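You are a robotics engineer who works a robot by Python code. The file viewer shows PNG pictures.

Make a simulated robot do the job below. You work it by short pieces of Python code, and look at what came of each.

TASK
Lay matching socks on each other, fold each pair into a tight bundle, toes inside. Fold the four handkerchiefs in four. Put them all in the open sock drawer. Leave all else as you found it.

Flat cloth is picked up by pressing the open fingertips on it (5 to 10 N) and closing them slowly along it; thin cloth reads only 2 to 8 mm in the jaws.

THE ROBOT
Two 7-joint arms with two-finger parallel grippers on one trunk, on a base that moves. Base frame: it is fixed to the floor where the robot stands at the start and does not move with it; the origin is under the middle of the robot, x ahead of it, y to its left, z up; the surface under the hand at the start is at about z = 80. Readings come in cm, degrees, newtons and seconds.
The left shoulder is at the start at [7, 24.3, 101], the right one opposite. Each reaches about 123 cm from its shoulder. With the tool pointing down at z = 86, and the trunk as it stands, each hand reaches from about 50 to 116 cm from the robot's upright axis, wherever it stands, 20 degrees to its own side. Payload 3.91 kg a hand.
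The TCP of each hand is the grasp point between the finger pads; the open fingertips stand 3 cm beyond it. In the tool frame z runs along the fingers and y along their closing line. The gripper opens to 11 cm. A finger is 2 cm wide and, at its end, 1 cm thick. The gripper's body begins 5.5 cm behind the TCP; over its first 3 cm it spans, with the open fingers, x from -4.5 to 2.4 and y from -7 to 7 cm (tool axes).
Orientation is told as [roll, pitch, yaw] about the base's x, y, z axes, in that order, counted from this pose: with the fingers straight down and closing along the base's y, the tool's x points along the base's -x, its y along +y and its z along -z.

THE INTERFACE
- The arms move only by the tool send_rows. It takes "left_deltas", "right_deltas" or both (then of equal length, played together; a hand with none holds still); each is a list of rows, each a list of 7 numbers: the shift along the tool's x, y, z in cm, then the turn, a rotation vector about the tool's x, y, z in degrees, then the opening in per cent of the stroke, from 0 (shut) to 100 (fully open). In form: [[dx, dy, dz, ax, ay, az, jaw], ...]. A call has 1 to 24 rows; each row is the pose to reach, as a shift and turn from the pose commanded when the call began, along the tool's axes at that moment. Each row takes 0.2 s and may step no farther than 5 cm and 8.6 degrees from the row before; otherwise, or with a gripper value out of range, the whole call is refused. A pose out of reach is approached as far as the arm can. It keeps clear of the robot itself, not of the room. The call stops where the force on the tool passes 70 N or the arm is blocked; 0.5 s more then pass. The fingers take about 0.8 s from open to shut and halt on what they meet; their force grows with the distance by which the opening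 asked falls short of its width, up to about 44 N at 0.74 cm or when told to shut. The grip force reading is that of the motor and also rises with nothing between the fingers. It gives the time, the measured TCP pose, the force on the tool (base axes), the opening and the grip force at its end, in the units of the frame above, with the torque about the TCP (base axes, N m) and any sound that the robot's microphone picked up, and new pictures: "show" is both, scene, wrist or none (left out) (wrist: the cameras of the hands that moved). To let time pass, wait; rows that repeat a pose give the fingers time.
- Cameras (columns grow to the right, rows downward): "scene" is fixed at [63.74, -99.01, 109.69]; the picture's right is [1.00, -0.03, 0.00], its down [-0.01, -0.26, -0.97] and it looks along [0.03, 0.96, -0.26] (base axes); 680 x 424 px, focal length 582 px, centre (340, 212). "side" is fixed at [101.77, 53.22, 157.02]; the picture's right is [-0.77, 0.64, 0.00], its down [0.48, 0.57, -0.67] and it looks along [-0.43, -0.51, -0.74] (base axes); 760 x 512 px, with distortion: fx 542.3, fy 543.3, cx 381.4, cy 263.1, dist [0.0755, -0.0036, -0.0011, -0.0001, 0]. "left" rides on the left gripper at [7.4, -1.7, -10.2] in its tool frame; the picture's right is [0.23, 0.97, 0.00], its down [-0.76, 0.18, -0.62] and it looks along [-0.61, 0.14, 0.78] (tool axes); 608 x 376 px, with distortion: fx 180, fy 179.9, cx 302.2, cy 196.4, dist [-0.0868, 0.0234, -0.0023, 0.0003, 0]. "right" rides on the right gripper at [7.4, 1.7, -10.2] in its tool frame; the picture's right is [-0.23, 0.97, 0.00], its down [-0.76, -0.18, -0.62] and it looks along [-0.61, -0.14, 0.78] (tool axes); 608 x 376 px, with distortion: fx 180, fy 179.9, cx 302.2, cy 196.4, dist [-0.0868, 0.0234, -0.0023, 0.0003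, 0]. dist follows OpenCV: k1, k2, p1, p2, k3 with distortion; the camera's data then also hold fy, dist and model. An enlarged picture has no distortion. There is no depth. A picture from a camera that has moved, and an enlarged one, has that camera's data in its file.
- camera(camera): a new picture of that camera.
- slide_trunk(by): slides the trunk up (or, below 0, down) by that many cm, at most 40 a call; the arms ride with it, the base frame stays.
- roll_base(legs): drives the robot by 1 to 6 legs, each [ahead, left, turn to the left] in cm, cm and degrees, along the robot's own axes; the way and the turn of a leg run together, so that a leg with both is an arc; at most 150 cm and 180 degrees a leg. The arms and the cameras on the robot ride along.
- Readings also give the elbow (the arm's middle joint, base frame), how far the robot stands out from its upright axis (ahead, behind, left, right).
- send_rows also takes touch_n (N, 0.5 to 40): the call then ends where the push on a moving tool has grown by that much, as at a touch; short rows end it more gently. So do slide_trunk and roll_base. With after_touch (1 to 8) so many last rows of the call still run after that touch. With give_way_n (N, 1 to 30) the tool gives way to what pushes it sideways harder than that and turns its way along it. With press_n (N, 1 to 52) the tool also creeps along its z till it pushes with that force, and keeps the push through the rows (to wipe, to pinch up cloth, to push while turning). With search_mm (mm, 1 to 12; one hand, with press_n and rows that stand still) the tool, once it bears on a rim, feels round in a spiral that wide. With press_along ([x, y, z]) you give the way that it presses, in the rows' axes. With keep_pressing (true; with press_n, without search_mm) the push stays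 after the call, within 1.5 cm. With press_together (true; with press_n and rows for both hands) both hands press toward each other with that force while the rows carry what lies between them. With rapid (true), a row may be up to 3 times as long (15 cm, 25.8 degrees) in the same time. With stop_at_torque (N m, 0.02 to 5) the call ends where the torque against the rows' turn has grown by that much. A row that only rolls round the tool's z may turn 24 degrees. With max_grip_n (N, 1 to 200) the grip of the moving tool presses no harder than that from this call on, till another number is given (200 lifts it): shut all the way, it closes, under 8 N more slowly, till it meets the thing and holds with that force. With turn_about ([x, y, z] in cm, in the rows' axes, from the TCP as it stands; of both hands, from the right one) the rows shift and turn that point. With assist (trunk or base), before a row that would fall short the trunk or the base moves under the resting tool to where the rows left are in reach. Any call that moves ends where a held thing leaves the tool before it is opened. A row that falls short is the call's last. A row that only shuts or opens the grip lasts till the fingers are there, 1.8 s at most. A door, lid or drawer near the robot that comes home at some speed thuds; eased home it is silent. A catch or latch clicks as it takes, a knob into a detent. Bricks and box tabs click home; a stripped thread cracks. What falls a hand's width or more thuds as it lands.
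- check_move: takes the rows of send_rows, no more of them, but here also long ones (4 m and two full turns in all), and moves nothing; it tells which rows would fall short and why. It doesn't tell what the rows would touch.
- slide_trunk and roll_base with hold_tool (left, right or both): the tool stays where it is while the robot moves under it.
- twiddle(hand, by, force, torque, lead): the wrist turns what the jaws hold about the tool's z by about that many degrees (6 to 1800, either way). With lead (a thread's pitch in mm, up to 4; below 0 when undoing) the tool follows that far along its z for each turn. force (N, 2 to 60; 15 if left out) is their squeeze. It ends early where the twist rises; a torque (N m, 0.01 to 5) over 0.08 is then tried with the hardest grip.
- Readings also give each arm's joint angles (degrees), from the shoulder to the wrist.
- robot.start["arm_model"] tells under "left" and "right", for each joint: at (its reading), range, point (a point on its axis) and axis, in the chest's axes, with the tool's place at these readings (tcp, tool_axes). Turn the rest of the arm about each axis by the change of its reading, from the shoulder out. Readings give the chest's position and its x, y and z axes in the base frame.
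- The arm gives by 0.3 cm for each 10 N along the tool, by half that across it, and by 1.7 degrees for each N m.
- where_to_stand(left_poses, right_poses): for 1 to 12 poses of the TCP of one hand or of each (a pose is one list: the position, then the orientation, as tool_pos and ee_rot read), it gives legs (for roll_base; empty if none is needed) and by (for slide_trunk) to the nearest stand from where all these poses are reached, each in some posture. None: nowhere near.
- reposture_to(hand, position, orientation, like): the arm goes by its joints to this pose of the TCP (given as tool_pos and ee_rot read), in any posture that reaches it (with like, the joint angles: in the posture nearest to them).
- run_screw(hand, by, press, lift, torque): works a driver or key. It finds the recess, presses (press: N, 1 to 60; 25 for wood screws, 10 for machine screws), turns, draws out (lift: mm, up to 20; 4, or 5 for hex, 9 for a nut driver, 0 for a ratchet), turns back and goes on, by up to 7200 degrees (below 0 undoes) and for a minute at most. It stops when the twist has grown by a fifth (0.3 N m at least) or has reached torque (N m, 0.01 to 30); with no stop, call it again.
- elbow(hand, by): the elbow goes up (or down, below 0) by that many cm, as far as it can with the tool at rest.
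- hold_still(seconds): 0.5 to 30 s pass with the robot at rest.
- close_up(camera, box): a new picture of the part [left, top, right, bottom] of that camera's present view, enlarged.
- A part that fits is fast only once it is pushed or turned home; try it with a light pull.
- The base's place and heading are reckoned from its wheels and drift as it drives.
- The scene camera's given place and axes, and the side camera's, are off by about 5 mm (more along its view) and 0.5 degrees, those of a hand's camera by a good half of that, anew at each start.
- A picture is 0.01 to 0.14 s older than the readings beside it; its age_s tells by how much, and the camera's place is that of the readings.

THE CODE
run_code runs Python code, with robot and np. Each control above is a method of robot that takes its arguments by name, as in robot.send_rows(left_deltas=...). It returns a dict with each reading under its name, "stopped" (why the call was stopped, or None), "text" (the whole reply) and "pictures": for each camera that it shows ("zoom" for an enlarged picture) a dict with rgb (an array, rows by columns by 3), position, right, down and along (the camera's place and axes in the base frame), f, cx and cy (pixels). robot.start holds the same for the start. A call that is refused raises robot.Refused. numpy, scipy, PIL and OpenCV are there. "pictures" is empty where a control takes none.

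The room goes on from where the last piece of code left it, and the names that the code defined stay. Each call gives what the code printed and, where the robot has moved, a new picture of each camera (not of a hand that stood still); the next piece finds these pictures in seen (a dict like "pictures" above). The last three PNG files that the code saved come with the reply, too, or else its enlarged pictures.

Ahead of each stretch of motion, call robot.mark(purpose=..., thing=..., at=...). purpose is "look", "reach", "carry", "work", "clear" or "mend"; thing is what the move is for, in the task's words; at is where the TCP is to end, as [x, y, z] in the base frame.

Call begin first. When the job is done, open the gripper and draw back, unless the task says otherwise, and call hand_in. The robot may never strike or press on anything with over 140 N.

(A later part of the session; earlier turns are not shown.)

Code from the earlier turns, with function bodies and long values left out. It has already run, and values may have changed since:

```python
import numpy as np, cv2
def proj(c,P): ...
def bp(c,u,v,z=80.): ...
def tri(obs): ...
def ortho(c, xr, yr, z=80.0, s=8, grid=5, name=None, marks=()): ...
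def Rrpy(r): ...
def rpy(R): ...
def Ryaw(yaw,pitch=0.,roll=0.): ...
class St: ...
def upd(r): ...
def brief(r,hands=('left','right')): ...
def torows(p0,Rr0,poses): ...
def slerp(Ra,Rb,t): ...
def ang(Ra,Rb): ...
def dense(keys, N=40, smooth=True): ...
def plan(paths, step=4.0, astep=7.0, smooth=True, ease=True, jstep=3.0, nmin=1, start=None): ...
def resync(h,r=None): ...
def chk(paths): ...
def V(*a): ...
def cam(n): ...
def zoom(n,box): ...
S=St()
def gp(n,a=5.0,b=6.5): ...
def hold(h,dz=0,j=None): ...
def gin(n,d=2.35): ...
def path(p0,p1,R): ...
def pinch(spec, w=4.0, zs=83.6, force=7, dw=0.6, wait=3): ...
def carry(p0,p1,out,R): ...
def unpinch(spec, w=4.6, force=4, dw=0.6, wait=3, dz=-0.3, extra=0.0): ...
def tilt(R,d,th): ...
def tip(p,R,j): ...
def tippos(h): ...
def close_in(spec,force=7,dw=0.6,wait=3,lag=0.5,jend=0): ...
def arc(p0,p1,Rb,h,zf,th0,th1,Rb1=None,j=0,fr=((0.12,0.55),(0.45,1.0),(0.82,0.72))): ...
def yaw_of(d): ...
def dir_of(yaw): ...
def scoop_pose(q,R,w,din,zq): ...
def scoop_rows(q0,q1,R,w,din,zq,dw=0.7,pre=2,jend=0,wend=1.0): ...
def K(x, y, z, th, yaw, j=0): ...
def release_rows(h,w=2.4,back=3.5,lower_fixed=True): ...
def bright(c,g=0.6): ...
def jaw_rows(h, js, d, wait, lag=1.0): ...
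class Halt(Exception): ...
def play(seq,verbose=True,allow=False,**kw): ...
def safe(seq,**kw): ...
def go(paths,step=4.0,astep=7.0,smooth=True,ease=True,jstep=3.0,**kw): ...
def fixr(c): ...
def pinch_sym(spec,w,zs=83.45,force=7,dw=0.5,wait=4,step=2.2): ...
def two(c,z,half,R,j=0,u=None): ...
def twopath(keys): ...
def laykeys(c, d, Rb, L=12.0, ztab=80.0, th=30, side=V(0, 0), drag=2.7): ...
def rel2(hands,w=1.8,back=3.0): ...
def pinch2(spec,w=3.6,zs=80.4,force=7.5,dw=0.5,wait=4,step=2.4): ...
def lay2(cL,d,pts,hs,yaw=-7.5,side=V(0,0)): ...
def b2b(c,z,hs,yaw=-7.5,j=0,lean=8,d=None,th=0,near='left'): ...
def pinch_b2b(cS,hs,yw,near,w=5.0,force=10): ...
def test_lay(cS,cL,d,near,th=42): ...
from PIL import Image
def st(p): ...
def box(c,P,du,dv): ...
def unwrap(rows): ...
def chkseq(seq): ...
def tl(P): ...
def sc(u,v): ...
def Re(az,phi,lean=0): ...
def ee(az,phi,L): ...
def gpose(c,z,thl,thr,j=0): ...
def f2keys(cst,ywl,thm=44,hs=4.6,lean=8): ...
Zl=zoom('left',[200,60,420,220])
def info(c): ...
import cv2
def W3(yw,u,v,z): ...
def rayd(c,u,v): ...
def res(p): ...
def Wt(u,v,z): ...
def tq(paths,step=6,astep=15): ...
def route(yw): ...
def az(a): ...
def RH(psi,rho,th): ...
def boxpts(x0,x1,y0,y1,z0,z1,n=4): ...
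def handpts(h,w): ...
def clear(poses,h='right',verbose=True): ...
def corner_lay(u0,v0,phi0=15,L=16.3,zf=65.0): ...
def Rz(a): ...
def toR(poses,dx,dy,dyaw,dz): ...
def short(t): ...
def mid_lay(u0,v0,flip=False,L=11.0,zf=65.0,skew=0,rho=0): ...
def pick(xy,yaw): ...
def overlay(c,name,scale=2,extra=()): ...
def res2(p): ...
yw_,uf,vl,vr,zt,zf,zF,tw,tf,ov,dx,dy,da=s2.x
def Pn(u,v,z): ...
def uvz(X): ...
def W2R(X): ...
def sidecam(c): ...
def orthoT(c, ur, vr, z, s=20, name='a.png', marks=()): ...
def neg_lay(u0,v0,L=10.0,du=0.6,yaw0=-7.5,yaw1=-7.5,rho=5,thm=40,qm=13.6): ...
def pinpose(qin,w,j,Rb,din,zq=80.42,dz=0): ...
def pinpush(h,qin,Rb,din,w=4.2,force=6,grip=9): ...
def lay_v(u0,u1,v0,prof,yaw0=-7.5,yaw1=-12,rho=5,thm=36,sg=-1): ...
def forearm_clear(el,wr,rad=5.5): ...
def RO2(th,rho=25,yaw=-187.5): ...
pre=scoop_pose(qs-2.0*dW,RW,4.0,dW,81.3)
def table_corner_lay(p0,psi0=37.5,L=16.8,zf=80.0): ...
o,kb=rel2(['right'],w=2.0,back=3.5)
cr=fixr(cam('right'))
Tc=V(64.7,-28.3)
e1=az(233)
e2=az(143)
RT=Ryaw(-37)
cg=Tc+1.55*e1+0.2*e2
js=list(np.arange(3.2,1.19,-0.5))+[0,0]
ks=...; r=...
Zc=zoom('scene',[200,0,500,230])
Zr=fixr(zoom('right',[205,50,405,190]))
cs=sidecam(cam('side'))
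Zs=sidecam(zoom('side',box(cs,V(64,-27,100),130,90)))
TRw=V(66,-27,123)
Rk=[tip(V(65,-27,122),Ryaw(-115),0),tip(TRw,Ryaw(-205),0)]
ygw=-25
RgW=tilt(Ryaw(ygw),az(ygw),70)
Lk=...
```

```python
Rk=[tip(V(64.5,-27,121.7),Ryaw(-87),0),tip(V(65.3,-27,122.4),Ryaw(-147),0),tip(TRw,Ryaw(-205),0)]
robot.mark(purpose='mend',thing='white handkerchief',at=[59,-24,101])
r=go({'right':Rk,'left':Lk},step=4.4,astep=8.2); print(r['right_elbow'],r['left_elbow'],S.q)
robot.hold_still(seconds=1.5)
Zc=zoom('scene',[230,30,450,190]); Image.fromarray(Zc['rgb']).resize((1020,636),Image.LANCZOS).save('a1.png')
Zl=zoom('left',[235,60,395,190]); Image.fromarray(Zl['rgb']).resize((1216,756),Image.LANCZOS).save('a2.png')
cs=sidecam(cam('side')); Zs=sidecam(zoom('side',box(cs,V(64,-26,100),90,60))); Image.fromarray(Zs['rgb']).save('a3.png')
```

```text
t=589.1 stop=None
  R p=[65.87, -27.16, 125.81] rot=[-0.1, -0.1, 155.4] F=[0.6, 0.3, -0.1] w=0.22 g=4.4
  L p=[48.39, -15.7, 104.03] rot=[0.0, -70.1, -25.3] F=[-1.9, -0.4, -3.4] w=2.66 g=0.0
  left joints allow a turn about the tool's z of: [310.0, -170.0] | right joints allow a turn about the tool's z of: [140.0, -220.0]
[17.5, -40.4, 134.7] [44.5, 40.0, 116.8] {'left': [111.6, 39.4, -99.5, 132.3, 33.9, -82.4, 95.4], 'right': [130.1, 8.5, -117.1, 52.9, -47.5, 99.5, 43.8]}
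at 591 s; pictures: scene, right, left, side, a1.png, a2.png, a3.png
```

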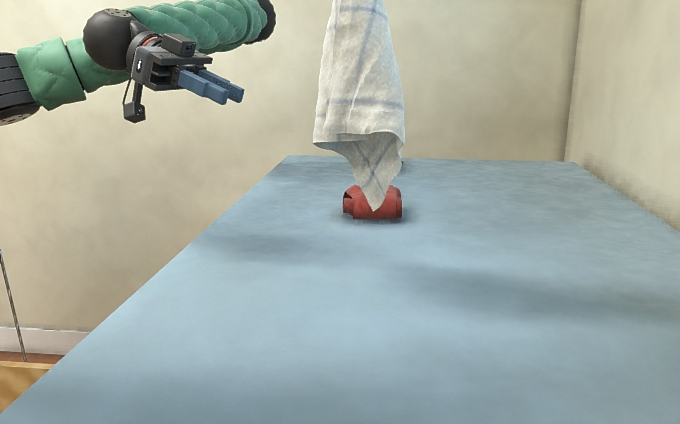

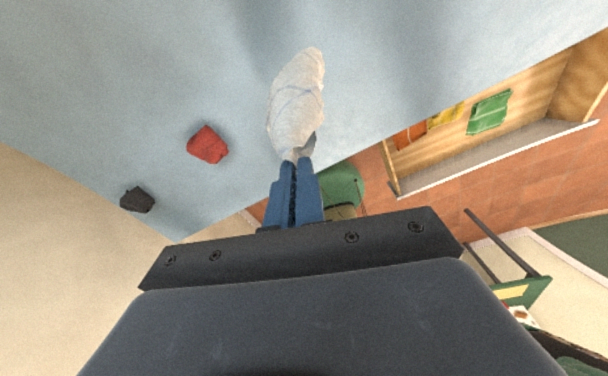

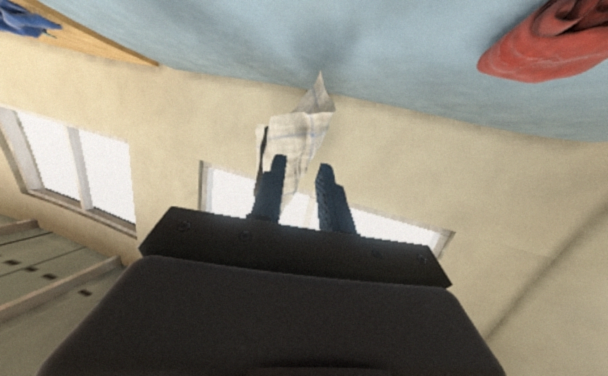

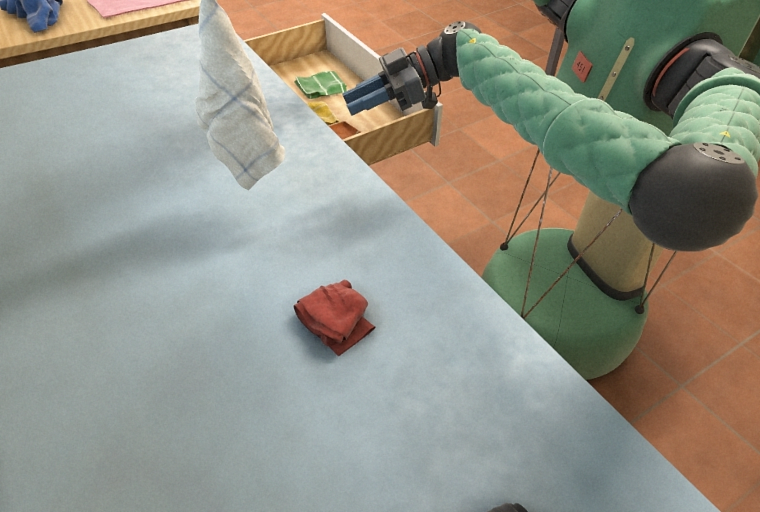

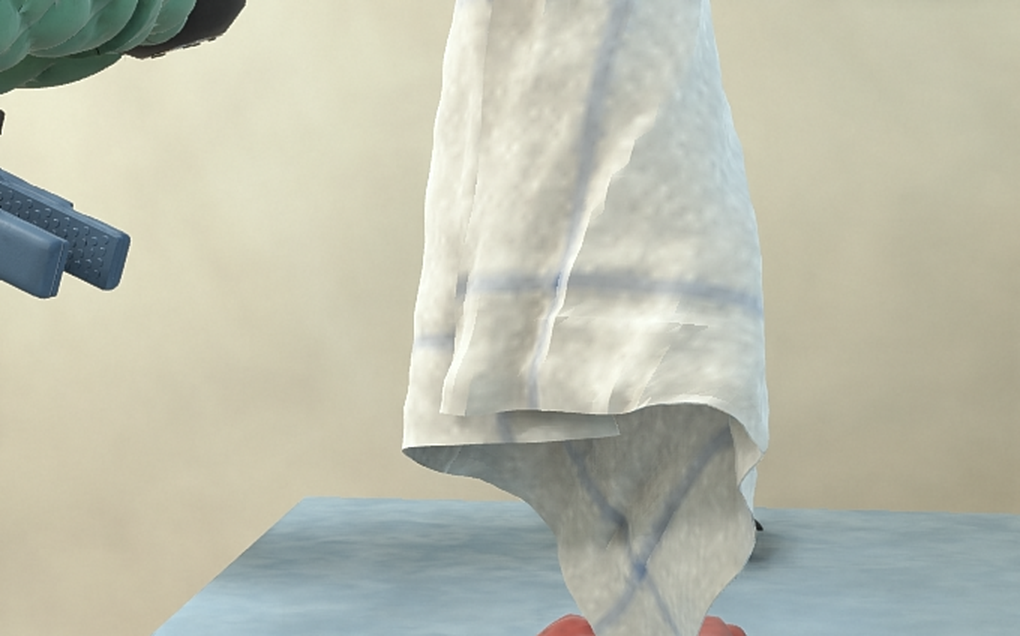

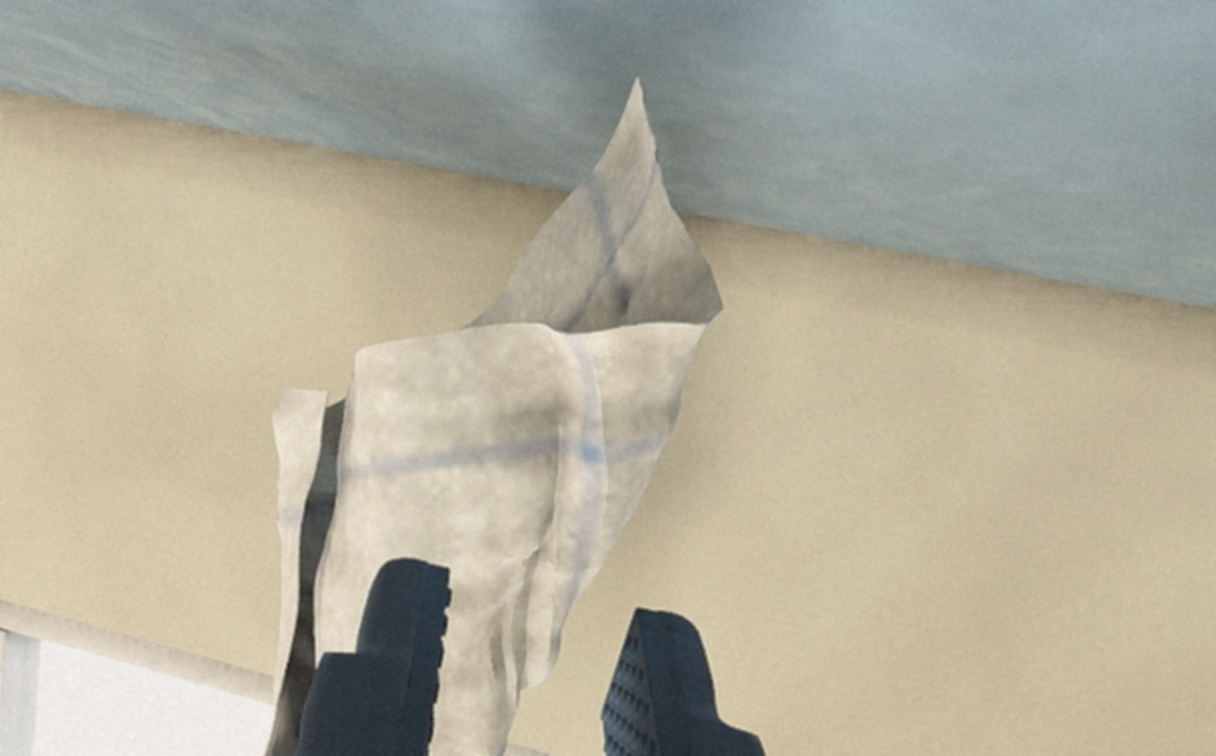

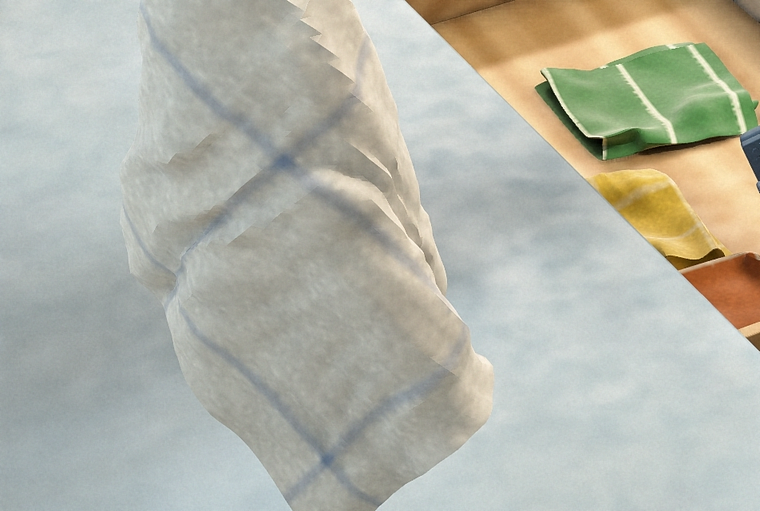

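```python
robot.hold_still(seconds=1.0)
Zc=zoom('scene',[295,85,395,165]); Zl=zoom('left',[240,105,310,165]); Zr=fixr(zoom('right',[245,35,365,175])); Zl2=zoom('left',[240,105,310,165])
print(np.mean(np.abs(Zl['rgb'].astype(int)-Zl2['rgb'].astype(int)).max(2)>40))
Image.fromarray(Zc['rgb']).resize((1020,636),Image.LANCZOS).save('a1.png')
Image.fromarray(Zl['rgb']).resize((1216,756),Image.LANCZOS).save('a2.png')
Image.fromarray(Zr['rgb']).resize((1216,756),Image.LANCZOS).save('a3.png')
```

```text
0.0
at 592 s; pictures: scene, side, a1.png, a2.png, a3.png
```

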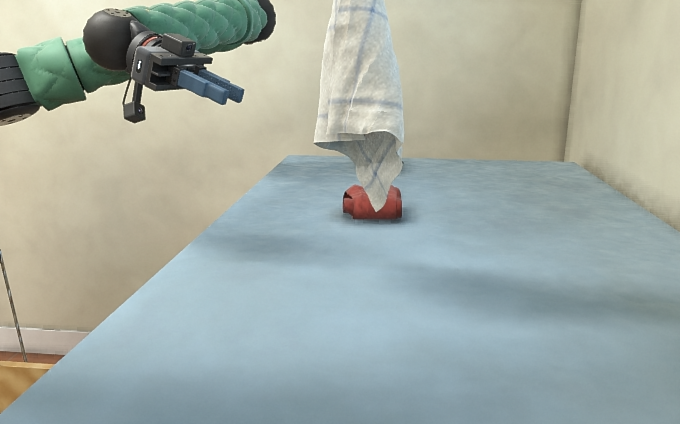

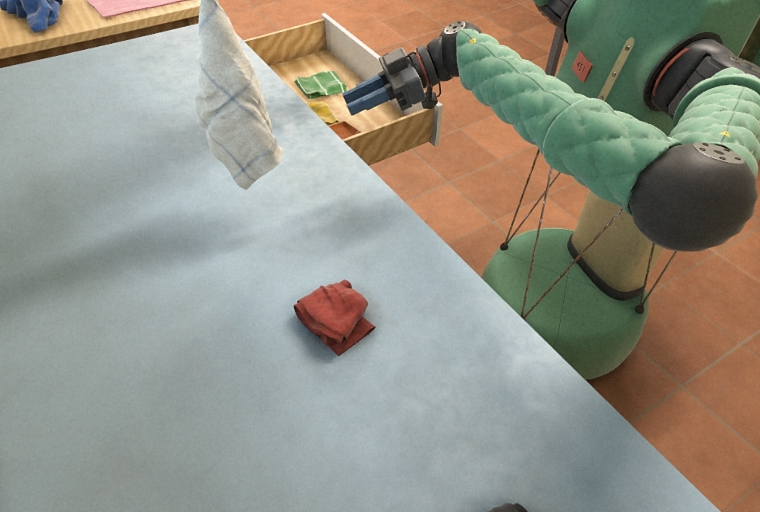

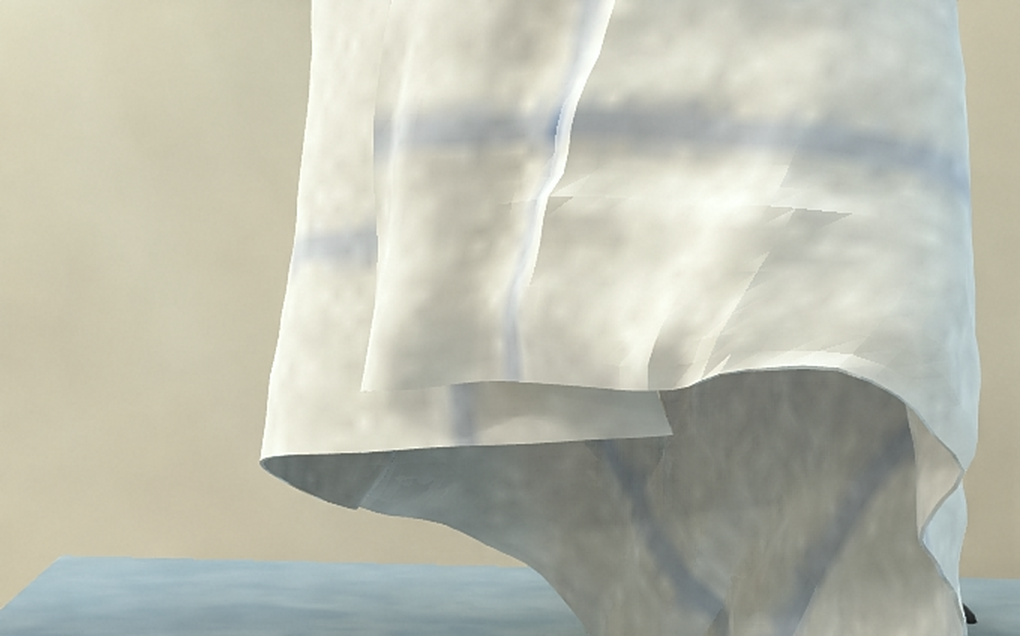

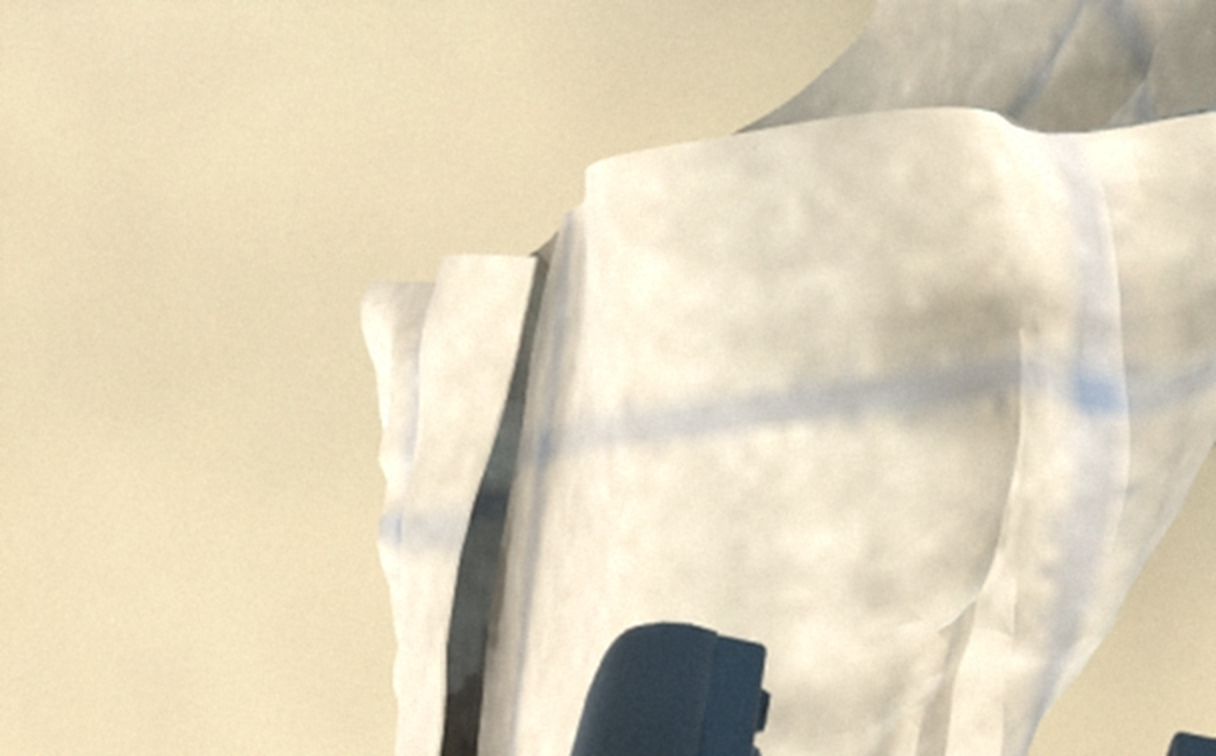

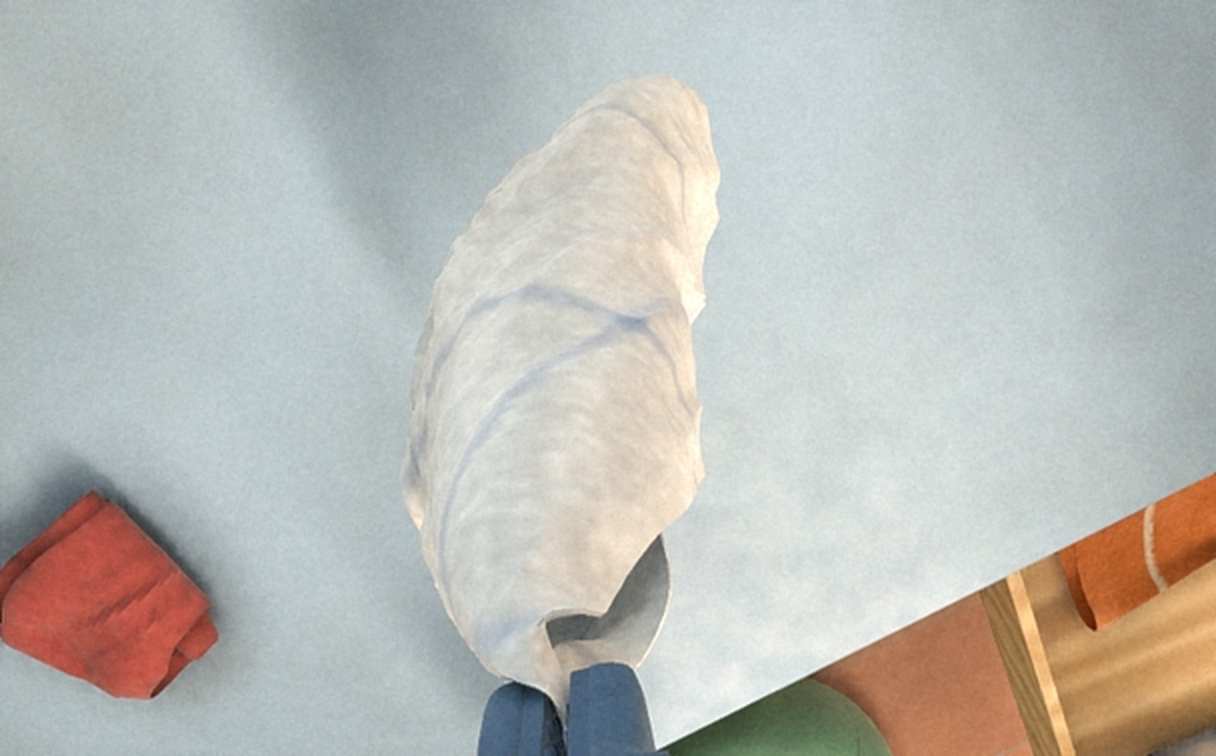

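```python
Zc=zoom('scene',[330,150,430,220]); Zl=zoom('left',[280,60,360,125])
Image.fromarray(Zc['rgb']).resize((1020,636),Image.LANCZOS).save('a1.png')
Image.fromarray(Zl['rgb']).resize((1216,756),Image.LANCZOS).save('a2.png')
# scene camera offset from the left fingertip
Zf=zoom('scene',[190,60,270,115]); Image.fromarray(Zf['rgb']).save('a3.png')
T=tippos('left'); Rl=S.R['left']; w=S.w['left']
for sy in (-1,1): print([np.round(proj(Zf,T+Rl@V(sx*1.0,sy*w/2,0)),0) for sx in (-1,1)])
```

```text
[array([328., 293.]), array([301., 399.])]
[array([412., 283.]), array([385., 387.])]
at 592 s; pictures: a1.png, a2.png, a3.png
```

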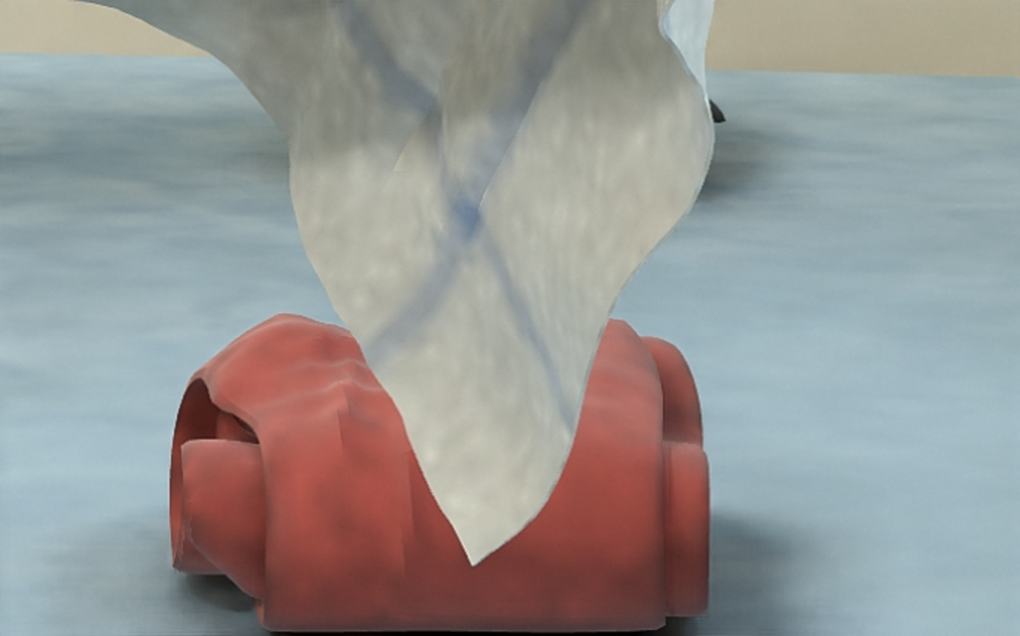

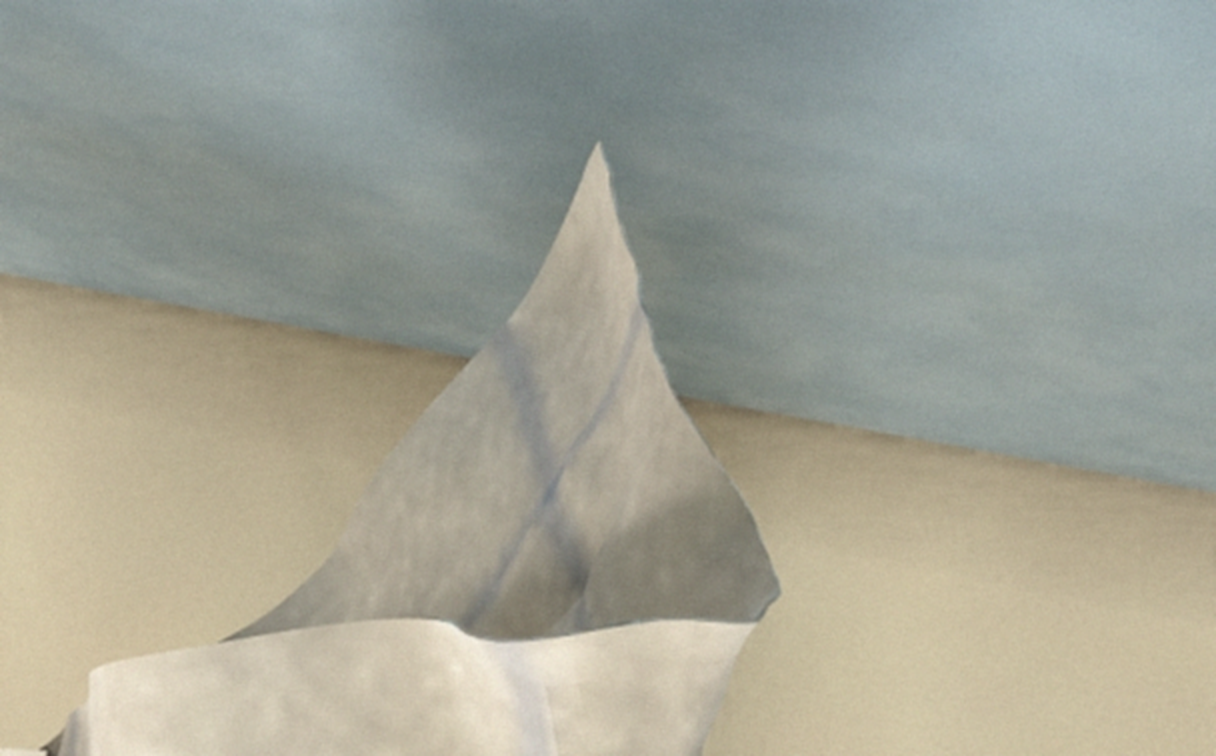

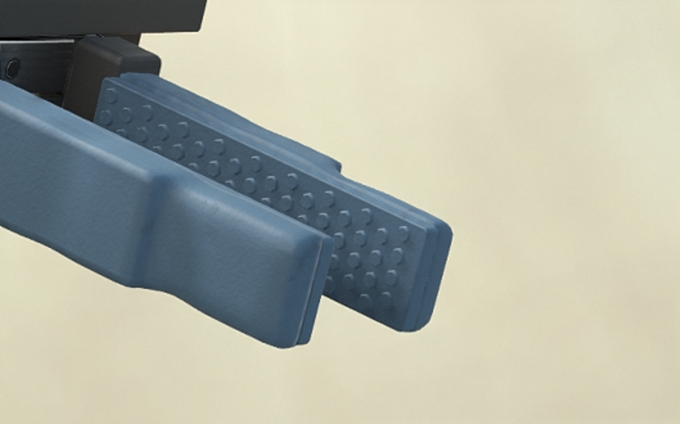

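```python
cs=cam('scene'); cd=cam('side'); cl=cam('left'); cr=cam('right')
print({h:(np.round(tippos(h),2),S.w[h],np.round(S.q[h],0)) for h in ('left','right')})
Image.fromarray(np.vstack([np.pad(cs['rgb'],((0,0),(0,80),(0,0))),cd['rgb']])).save('a.png')
Image.fromarray(np.vstack([cl['rgb'],cr['rgb']])).resize((912,1128)).save('b.png')
print(cs.keys())
```

```text
{'left': (array([ 50.94, -16.91, 103.01]), 2.66, array([ 112.,   39., -100.,  132.,   34.,  -82.,   95.])), 'right': (array([ 65.87, -27.15, 122.81]), 0.22, array([ 130.,    8., -117.,   53.,  -48.,  100.,   44.]))}
dict_keys(['position', 'right', 'down', 'along', 'f', 'cx', 'cy', 'age_s', 'rgb'])
at 592 s; pictures: a.png, b.png
```

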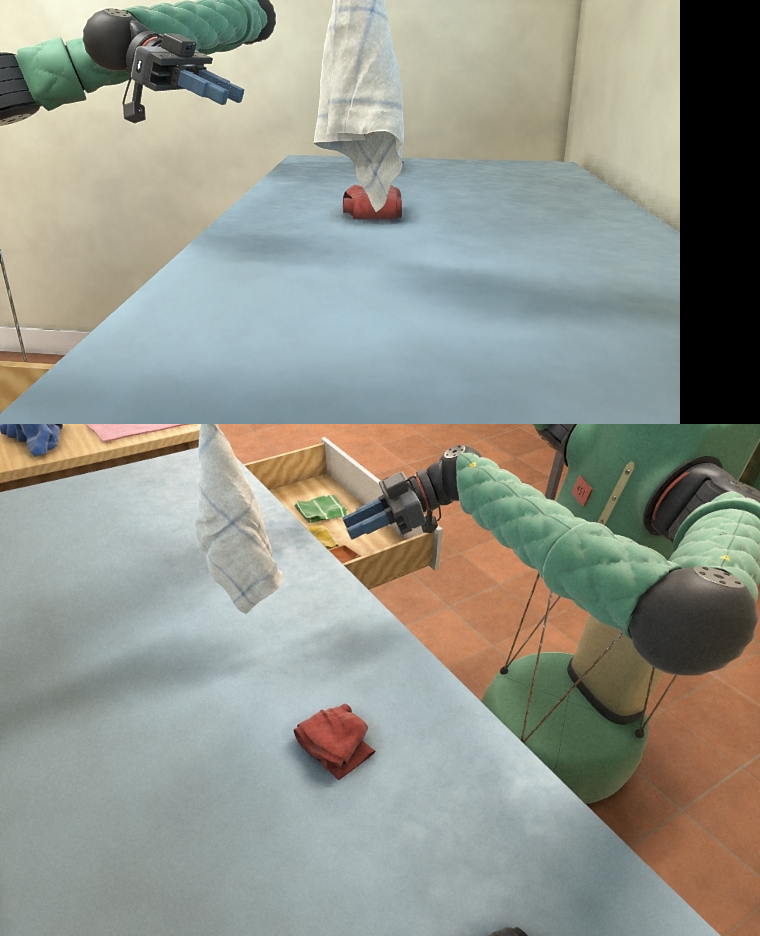

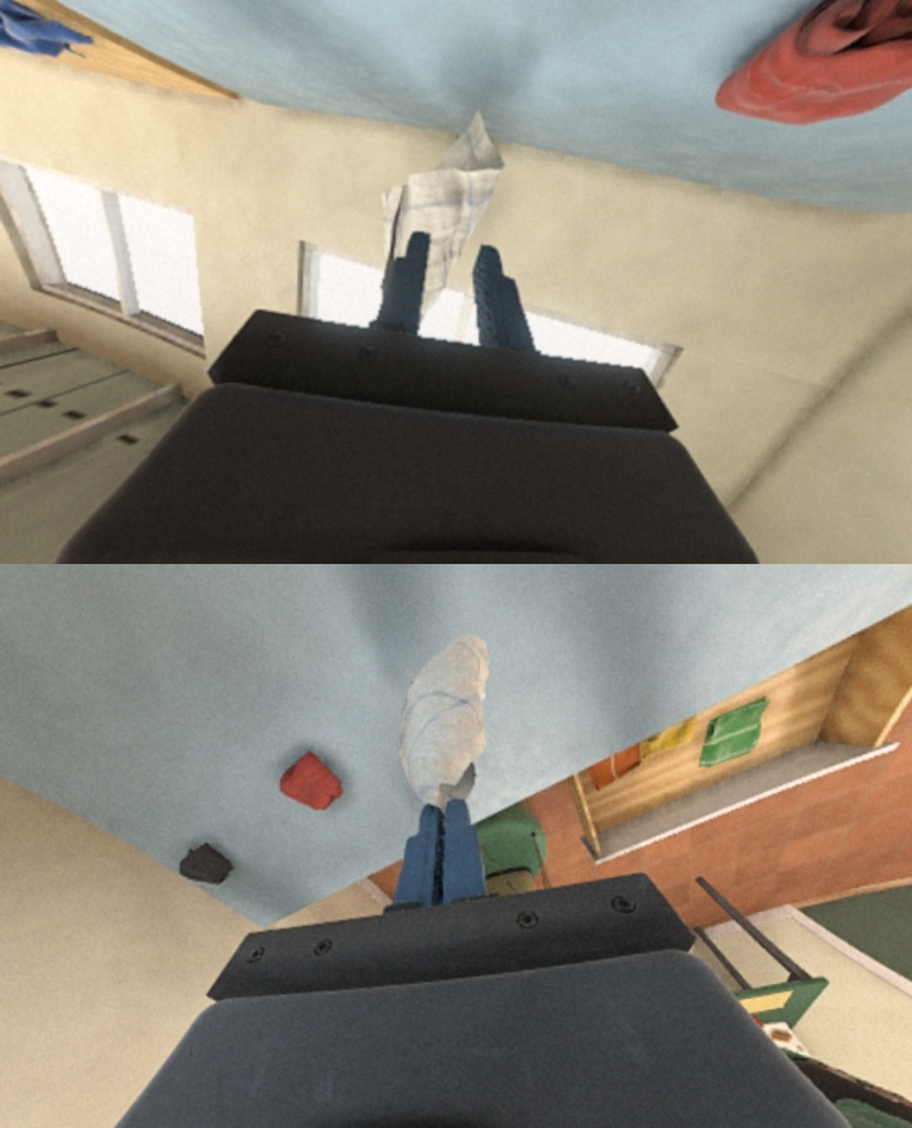

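```python
Z1=zoom('scene',[300,95,430,225]); Z2=zoom('left',[240,55,360,175]); Z3=zoom('side',[180,60,320,200])
for z in (Z1,Z2,Z3): print(z['rgb'].shape, z['f'])
def big(z,s): return cv2.resize(np.ascontiguousarray(z['rgb']),None,fx=s,fy=s,interpolation=cv2.INTER_CUBIC)
Image.fromarray(big(Z1,2)).save('a.png'); Image.fromarray(big(Z2,2)).save('b.png'); Image.fromarray(big(Z3,1.5)).save('c.png')
```

```text
(424, 680, 3) 1899.7
(378, 608, 3) 534.1
(511, 760, 3) 2007.6
at 592 s; pictures: a.png, b.png, c.png
```

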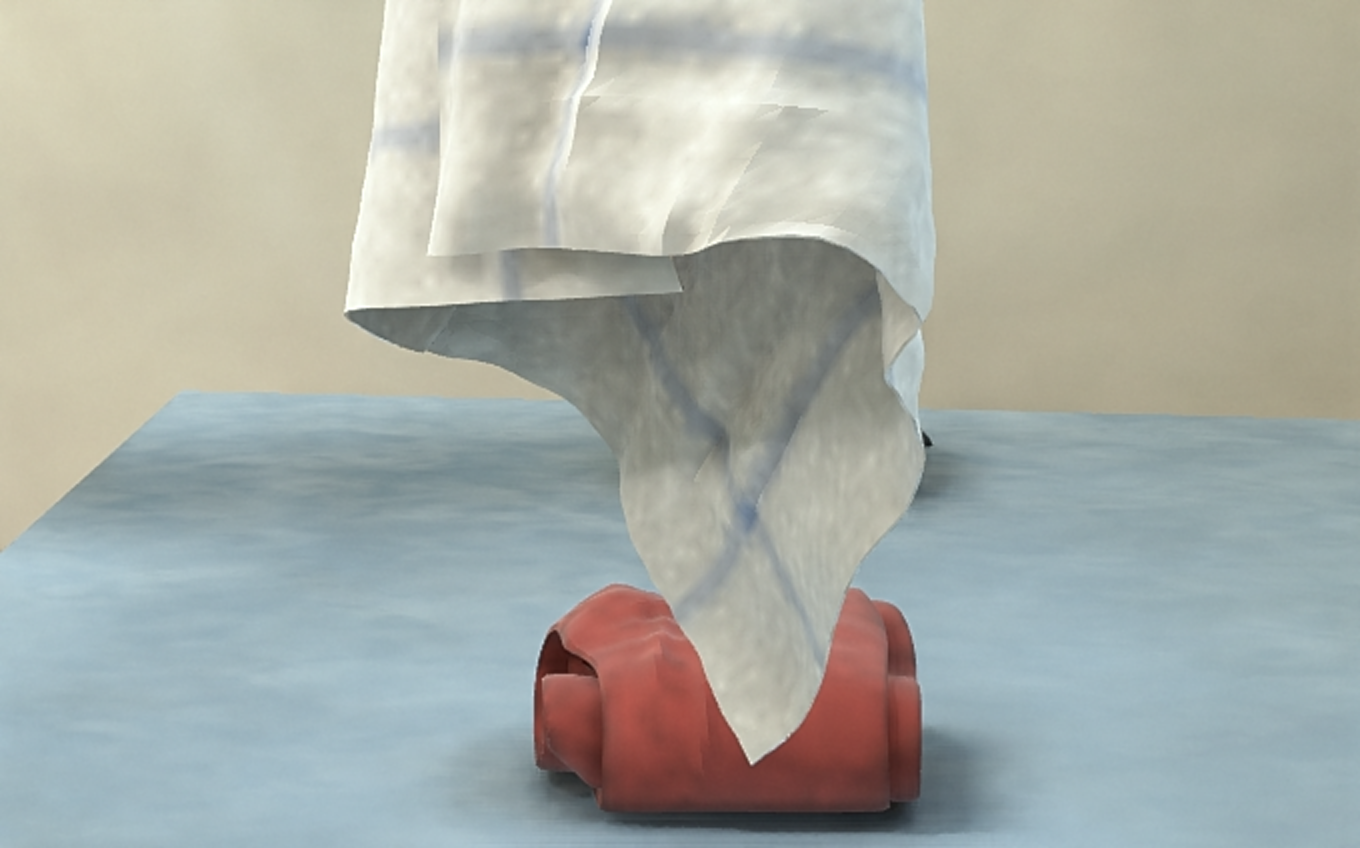

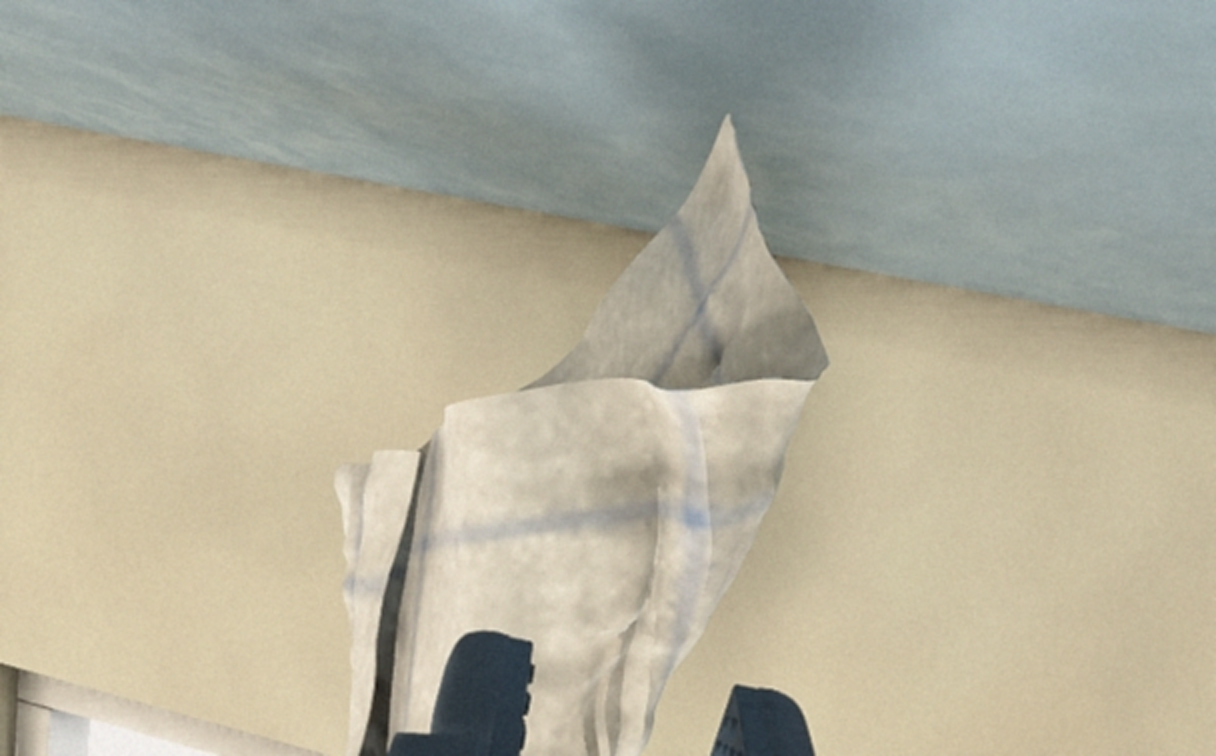

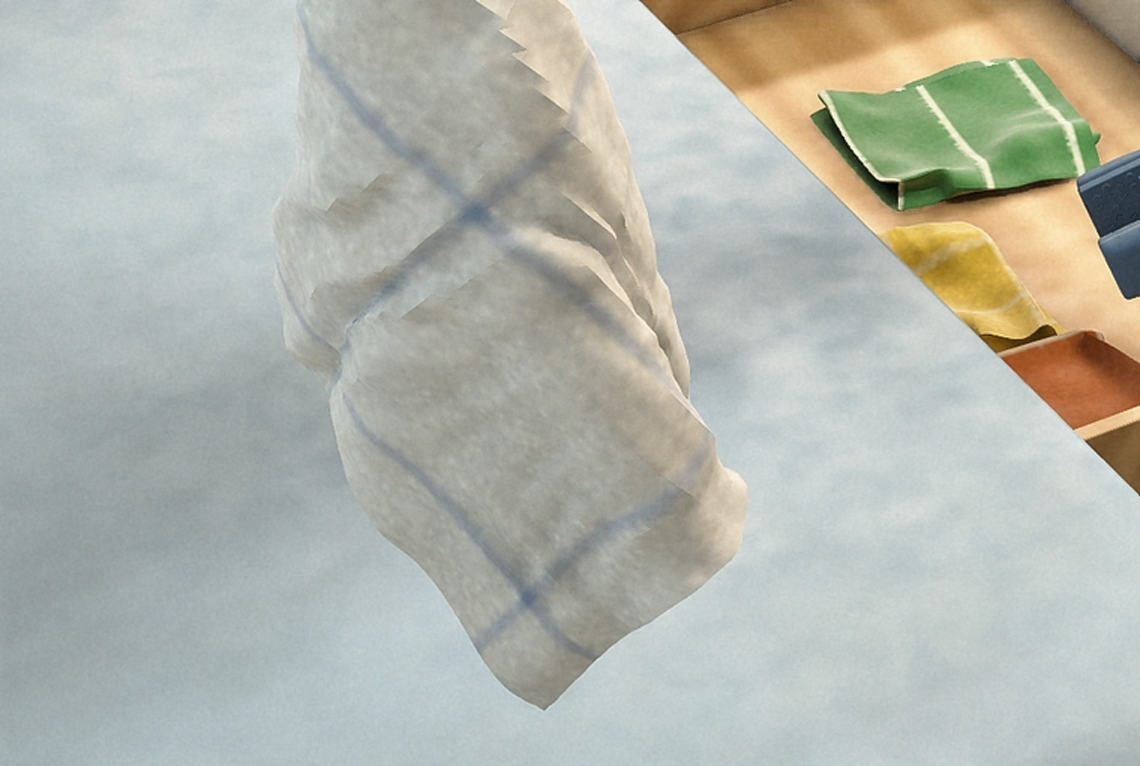

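```python
Z3r=sidecam(Z3)
# scene cam mapped into the reckoned frame, then corrected by the fingertip offset seen earlier
def scenecam(c):
    c=dict(c); c['position']=W2R(np.asarray(c['position']))
    for k in ('right','down','along'): c[k]=Rz(da)@np.asarray(c[k])
    return c
pts={'D':((752,765),(728,114),(543,710)),'a':((680,620),(750,210),(597,660)),'b':((825,668),(678,215),(480,648)),'x':((748,517),(705,298),(528,598))}
k=Z1['f']/Zf['f']; print(k,Zf['f'])
for n,(a,b,c) in pts.items():
    o1=(Z1,a[0]/2-12*k,a[1]/2+55*k); o2=(Z2,b[0]/2,b[1]/2); o3=(Z3r,c[0]/1.5,c[1]/1.5)
    print(n,tri([o1,o2]),tri([o2,o3]),tri([o1,o2,o3]))
```

```text
0.42306750105783575 4490.3
D (array([ 70.35625311, -24.32064449,  88.56408565]), [array([ 1.7, -4.1]), array([-0.3, -3.8])]) (array([ 70.09846119, -24.0093503 ,  88.66482395]), [array([ 3.3, -3.2]), array([-2.2, -4.1])]) (array([ 70.20572076, -24.11807336,  88.51017926]), [array([-2.4, -4.1]), array([ 2.6, -5.7]), array([-4.5, -2. ])])
a (array([ 68.95982005, -22.59761375,  91.23300016]), [array([ 1.6, -4.7]), array([-0.1, -4.3])]) (array([ 68.53247202, -22.19276564,  91.32316678]), [array([ 4.6, -4.3]), array([-2.8, -5.6])]) (array([ 68.7232194 , -22.30263207,  91.1610832 ]), [array([-4.6, -4.6]), array([ 4.3, -6.7]), array([-6.6, -2.7])])
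b (array([ 71.64487675, -25.67835603,  90.92622688]), [array([ 1.2, -3.5]), array([-0.2, -2.8])]) (array([ 71.21699254, -25.36089388,  91.06887228]), [array([ 2., -2.]), array([-1.3, -2.9])]) (array([ 71.41560858, -25.48844785,  90.91353364]), [array([-5. , -4.3]), array([ 1.6, -4. ]), array([-5.4, -0.2])])
x (array([ 70.18706835, -23.70967363,  93.47572366]), [array([ 0.2, -0.7]), array([-0. , -0.5])]) (array([ 69.82428734, -23.53288718,  93.52822895]), [array([ 0.9, -0.8]), array([-0.5, -1.3])]) (array([ 70.00359603, -23.58217599,  93.47899716]), [array([-4.6, -1.4]), array([ 1.1, -1. ]), array([-4. ,  0.4])])
at 592 s; pictures: none, as the robot has not moved
```

```python
for h in ('left','right'):
    am=robot.start['arm_model'][h]
    print(h,[j['range'] for j in (am['joints'] if isinstance(am,dict) and 'joints' in am else am)] if not isinstance(am,str) else am)
aP=V(68.7,-22.3,91.2); RgD=tilt(Ryaw(-48),az(-48),75)
print(RgD[:,2],RgD[:,0])
pre=tip(aP-2.5*RgD[:,2],RgD,2.6)
print(tq({'left':[pre,tip(aP+1.0*RgD[:,2],RgD,2.6)]}))
def diag(c,z,azd,half,th,yr,yl=None):
    d=az(azd-90)
    RL=Ryaw(azd-180 if yl is None else yl); RR=Ryaw(yr)
    if th: RL=tilt(RL,d,th); RR=tilt(RR,d,th)
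    return tip(V(*(c+half*az(azd)),z),RL,0),tip(V(*(c-half*az(azd)),z),RR,0)
for Cc in (V(62,-30),V(60,-28)):
  for azd,yr in ((115,-245),(115,-225),(105,-235)):
    d=az(azd-90)
    ks=[diag(Cc+10*d,106,azd,15.5,5,yr),diag(Cc+21*d,102,azd,15.5,12,yr),diag(Cc+10*d,92,azd,15.5,22,yr),diag(Cc,82,azd,15.5,36,yr)]
    print(Cc,azd,yr,tq(twopath(ks)))
```

```text
Traceback (most recent call last):
  File "code179", line 4, in <module>
    print(h,[j['range'] for j in (am['joints'] if isinstance(am,dict) and 'joints' in am else am)] if not isinstance(am,str) else am)
             ~^^^^^^^^^
TypeError: string indices must be integers, not 'str'
at 592 s; pictures: none, as the robot has not moved
```

```python
am=robot.start['arm_model']['right']; print(str(am)[:1500])
aP=V(68.7,-22.3,91.2); RgD=tilt(Ryaw(-48),az(-48),75)
print(RgD[:,2],RgD[:,0])
pre=tip(aP-2.5*RgD[:,2],RgD,2.6)
print(tq({'left':[pre,tip(aP+1.0*RgD[:,2],RgD,2.6)]}))
def diag(c,z,azd,half,th,yr,yl=None):
    d=az(azd-90)
    RL=Ryaw(azd-180 if yl is None else yl); RR=Ryaw(yr)
    if th: RL=tilt(RL,d,th); RR=tilt(RR,d,th)
    return tip(V(*(c+half*az(azd)),z),RL,0),tip(V(*(c-half*az(azd)),z),RR,0)
for Cc in (V(62,-30),V(60,-28)):
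  for azd,yr in ((115,-245),(115,-225),(105,-235)):
    d=az(azd-90)
    ks=[diag(Cc+10*d,106,azd,15.5,5,yr),diag(Cc+21*d,102,azd,15.5,12,yr),diag(Cc+10*d,92,azd,15.5,22,yr),diag(Cc,82,azd,15.5,36,yr)]
    print(Cc,azd,yr,tq(twopath(ks)))
```

```text
{'at': [119.62, 62.09, -102.08, 110.47, -72.51, 98.29, -131.78], 'range': [[-66.0, 170.0], [-23.0, 147.0], [-147.0, 147.0], [2.0, 144.0], [-164.0, 164.0], [-115.0, 115.0], [-172.0, 172.0]], 'point': [[6.15, -15.53, 0.14], [6.15, -24.19, 0.14], [12.71, -38.52, 3.96], [31.21, -70.27, 13.8], [44.22, -60.96, 17.41], [66.53, -35.91, 22.63], [66.61, -35.92, 17.13]], 'axis': [[0.0, -1.0, 0.0006], [0.5016, -0.0005, -0.8651], [0.4049, -0.8835, 0.2353], [-0.3305, 0.0985, 0.9386], [0.6571, 0.7379, 0.1539], [-0.7455, 0.6664, -0.0123], [0.0158, -0.0008, -0.9999]], 'slides': [False, False, False, False, False, False, False], 'tcp': [66.83, -35.93, 3.64], 'tool_axes': [[-0.9999, 0.0002, -0.0158], [0.0002, 1.0, -0.0008], [0.0158, -0.0008, -0.9999]]}
[ 0.64633053 -0.71782278 -0.25881905] [-0.17318374  0.19234003 -0.96592583]
(True, '')
[ 62. -30.] 115 -245 (False, 'CHECK: right hand would fall short: row 7, 8, 9 (row 7: the arm is stretched; short by 1.0 cm and 0.0 degrees; another posture of the arm reaches the last pose; with assist the robot looks for a place from which the rows are in re')
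[ 62. -30.] 115 -225 (False, 'CHECK: right hand would fall short: row 7, 8, 9 (row 7: the arm is stretched; short by 0.9 cm and 0.0 degrees; another posture of the arm reaches the last pose; with assist the robot looks for a place from which the rows are in re')
[ 62. -30.] 105 -235 (False, 'CHECK: right hand would fall short: row 8 (row 8: the arm is stretched; short by 3.5 cm and 2.0 degrees; another posture of the arm reaches the last pose; with assist the robot looks for a place from which the rows are in reach) ')
[ 60. -28.] 115 -245 (False, 'CHECK: right hand would fall short: row 8 (row 8: the arm is stretched; short by 2.2 cm and 1.0 degrees; another posture of the arm reaches the last pose; with assist the robot looks for a place from which the rows are in reach) ')
[ 60. -28.] 115 -225 (False, 'CHECK: right hand would fall short: row 8 (row 8: the arm is stretched; short by 2.2 cm and 1.0 degrees; another posture of the arm reaches the last pose; with assist the robot looks for a place from which the rows are in reach) ')
[ 60. -28.] 105 -235 (True, '')
at 592 s; pictures: scene, side
```

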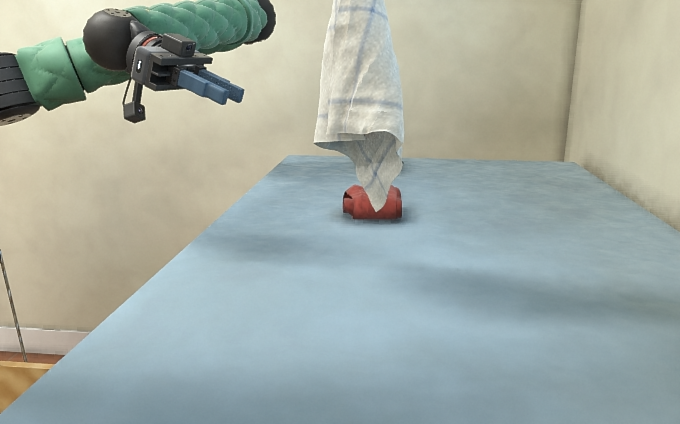

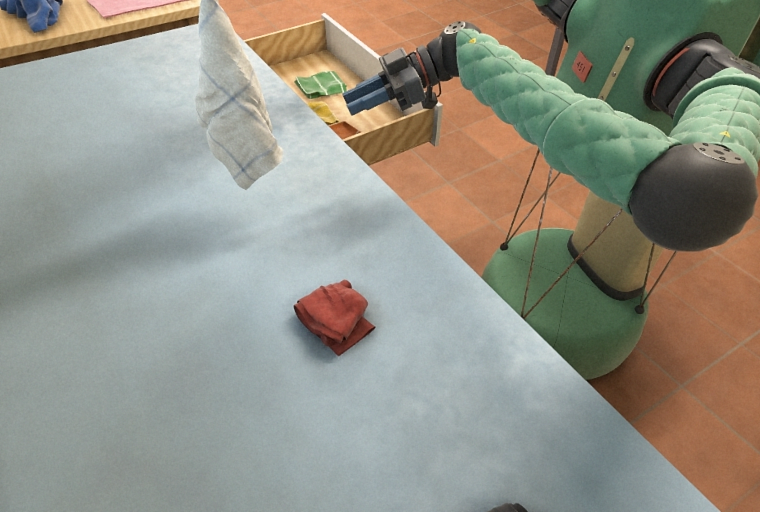

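```python
robot.mark(purpose="reach",thing="white handkerchief's lowest corner",at=list(np.round(tip(aP+1.0*RgD[:,2],RgD,0)[0],1)))
go({'left':[tip(aP-8*RgD[:,2]+V(0,0,1),RgD,2.6),tip(aP-2.2*RgD[:,2],RgD,2.6)]},step=3.2)
cl=cam('left'); Z2=zoom('left',[225,70,385,210]); Z1=zoom('scene',[300,120,430,225]); Z3=zoom('side',[200,110,320,210])
Image.fromarray(big(Z2,2)).save('a.png'); Image.fromarray(big(Z1,1.5)).save('b.png'); Image.fromarray(big(Z3,1.3)).save('c.png')
print(tippos('left'))
for n,P in dict(D=V(70.2,-24.1,88.55),a=aP,b=V(71.4,-25.5,90.95),x=V(70,-23.6,93.5),tip=tippos('left')).items(): print(n,np.round(np.array(proj(Z2,P))*2))
```

```text
t=594.1 stop=None
  L p=[65.23, -18.44, 92.49] rot=[0.5, -75.0, -48.2] F=[-2.8, -0.6, -3.7] w=2.66 g=0.1
  left joints allow a turn about the tool's z of: [310.0, -190.0]
[ 67.18090551 -20.58269175  91.71357243]
D [609. 329.]
a [591. 489.]
b [576. 437.]
x [567. 579.]
tip [594. 551.]
at 595 s; pictures: scene, left, side, a.png, b.png, c.png
```

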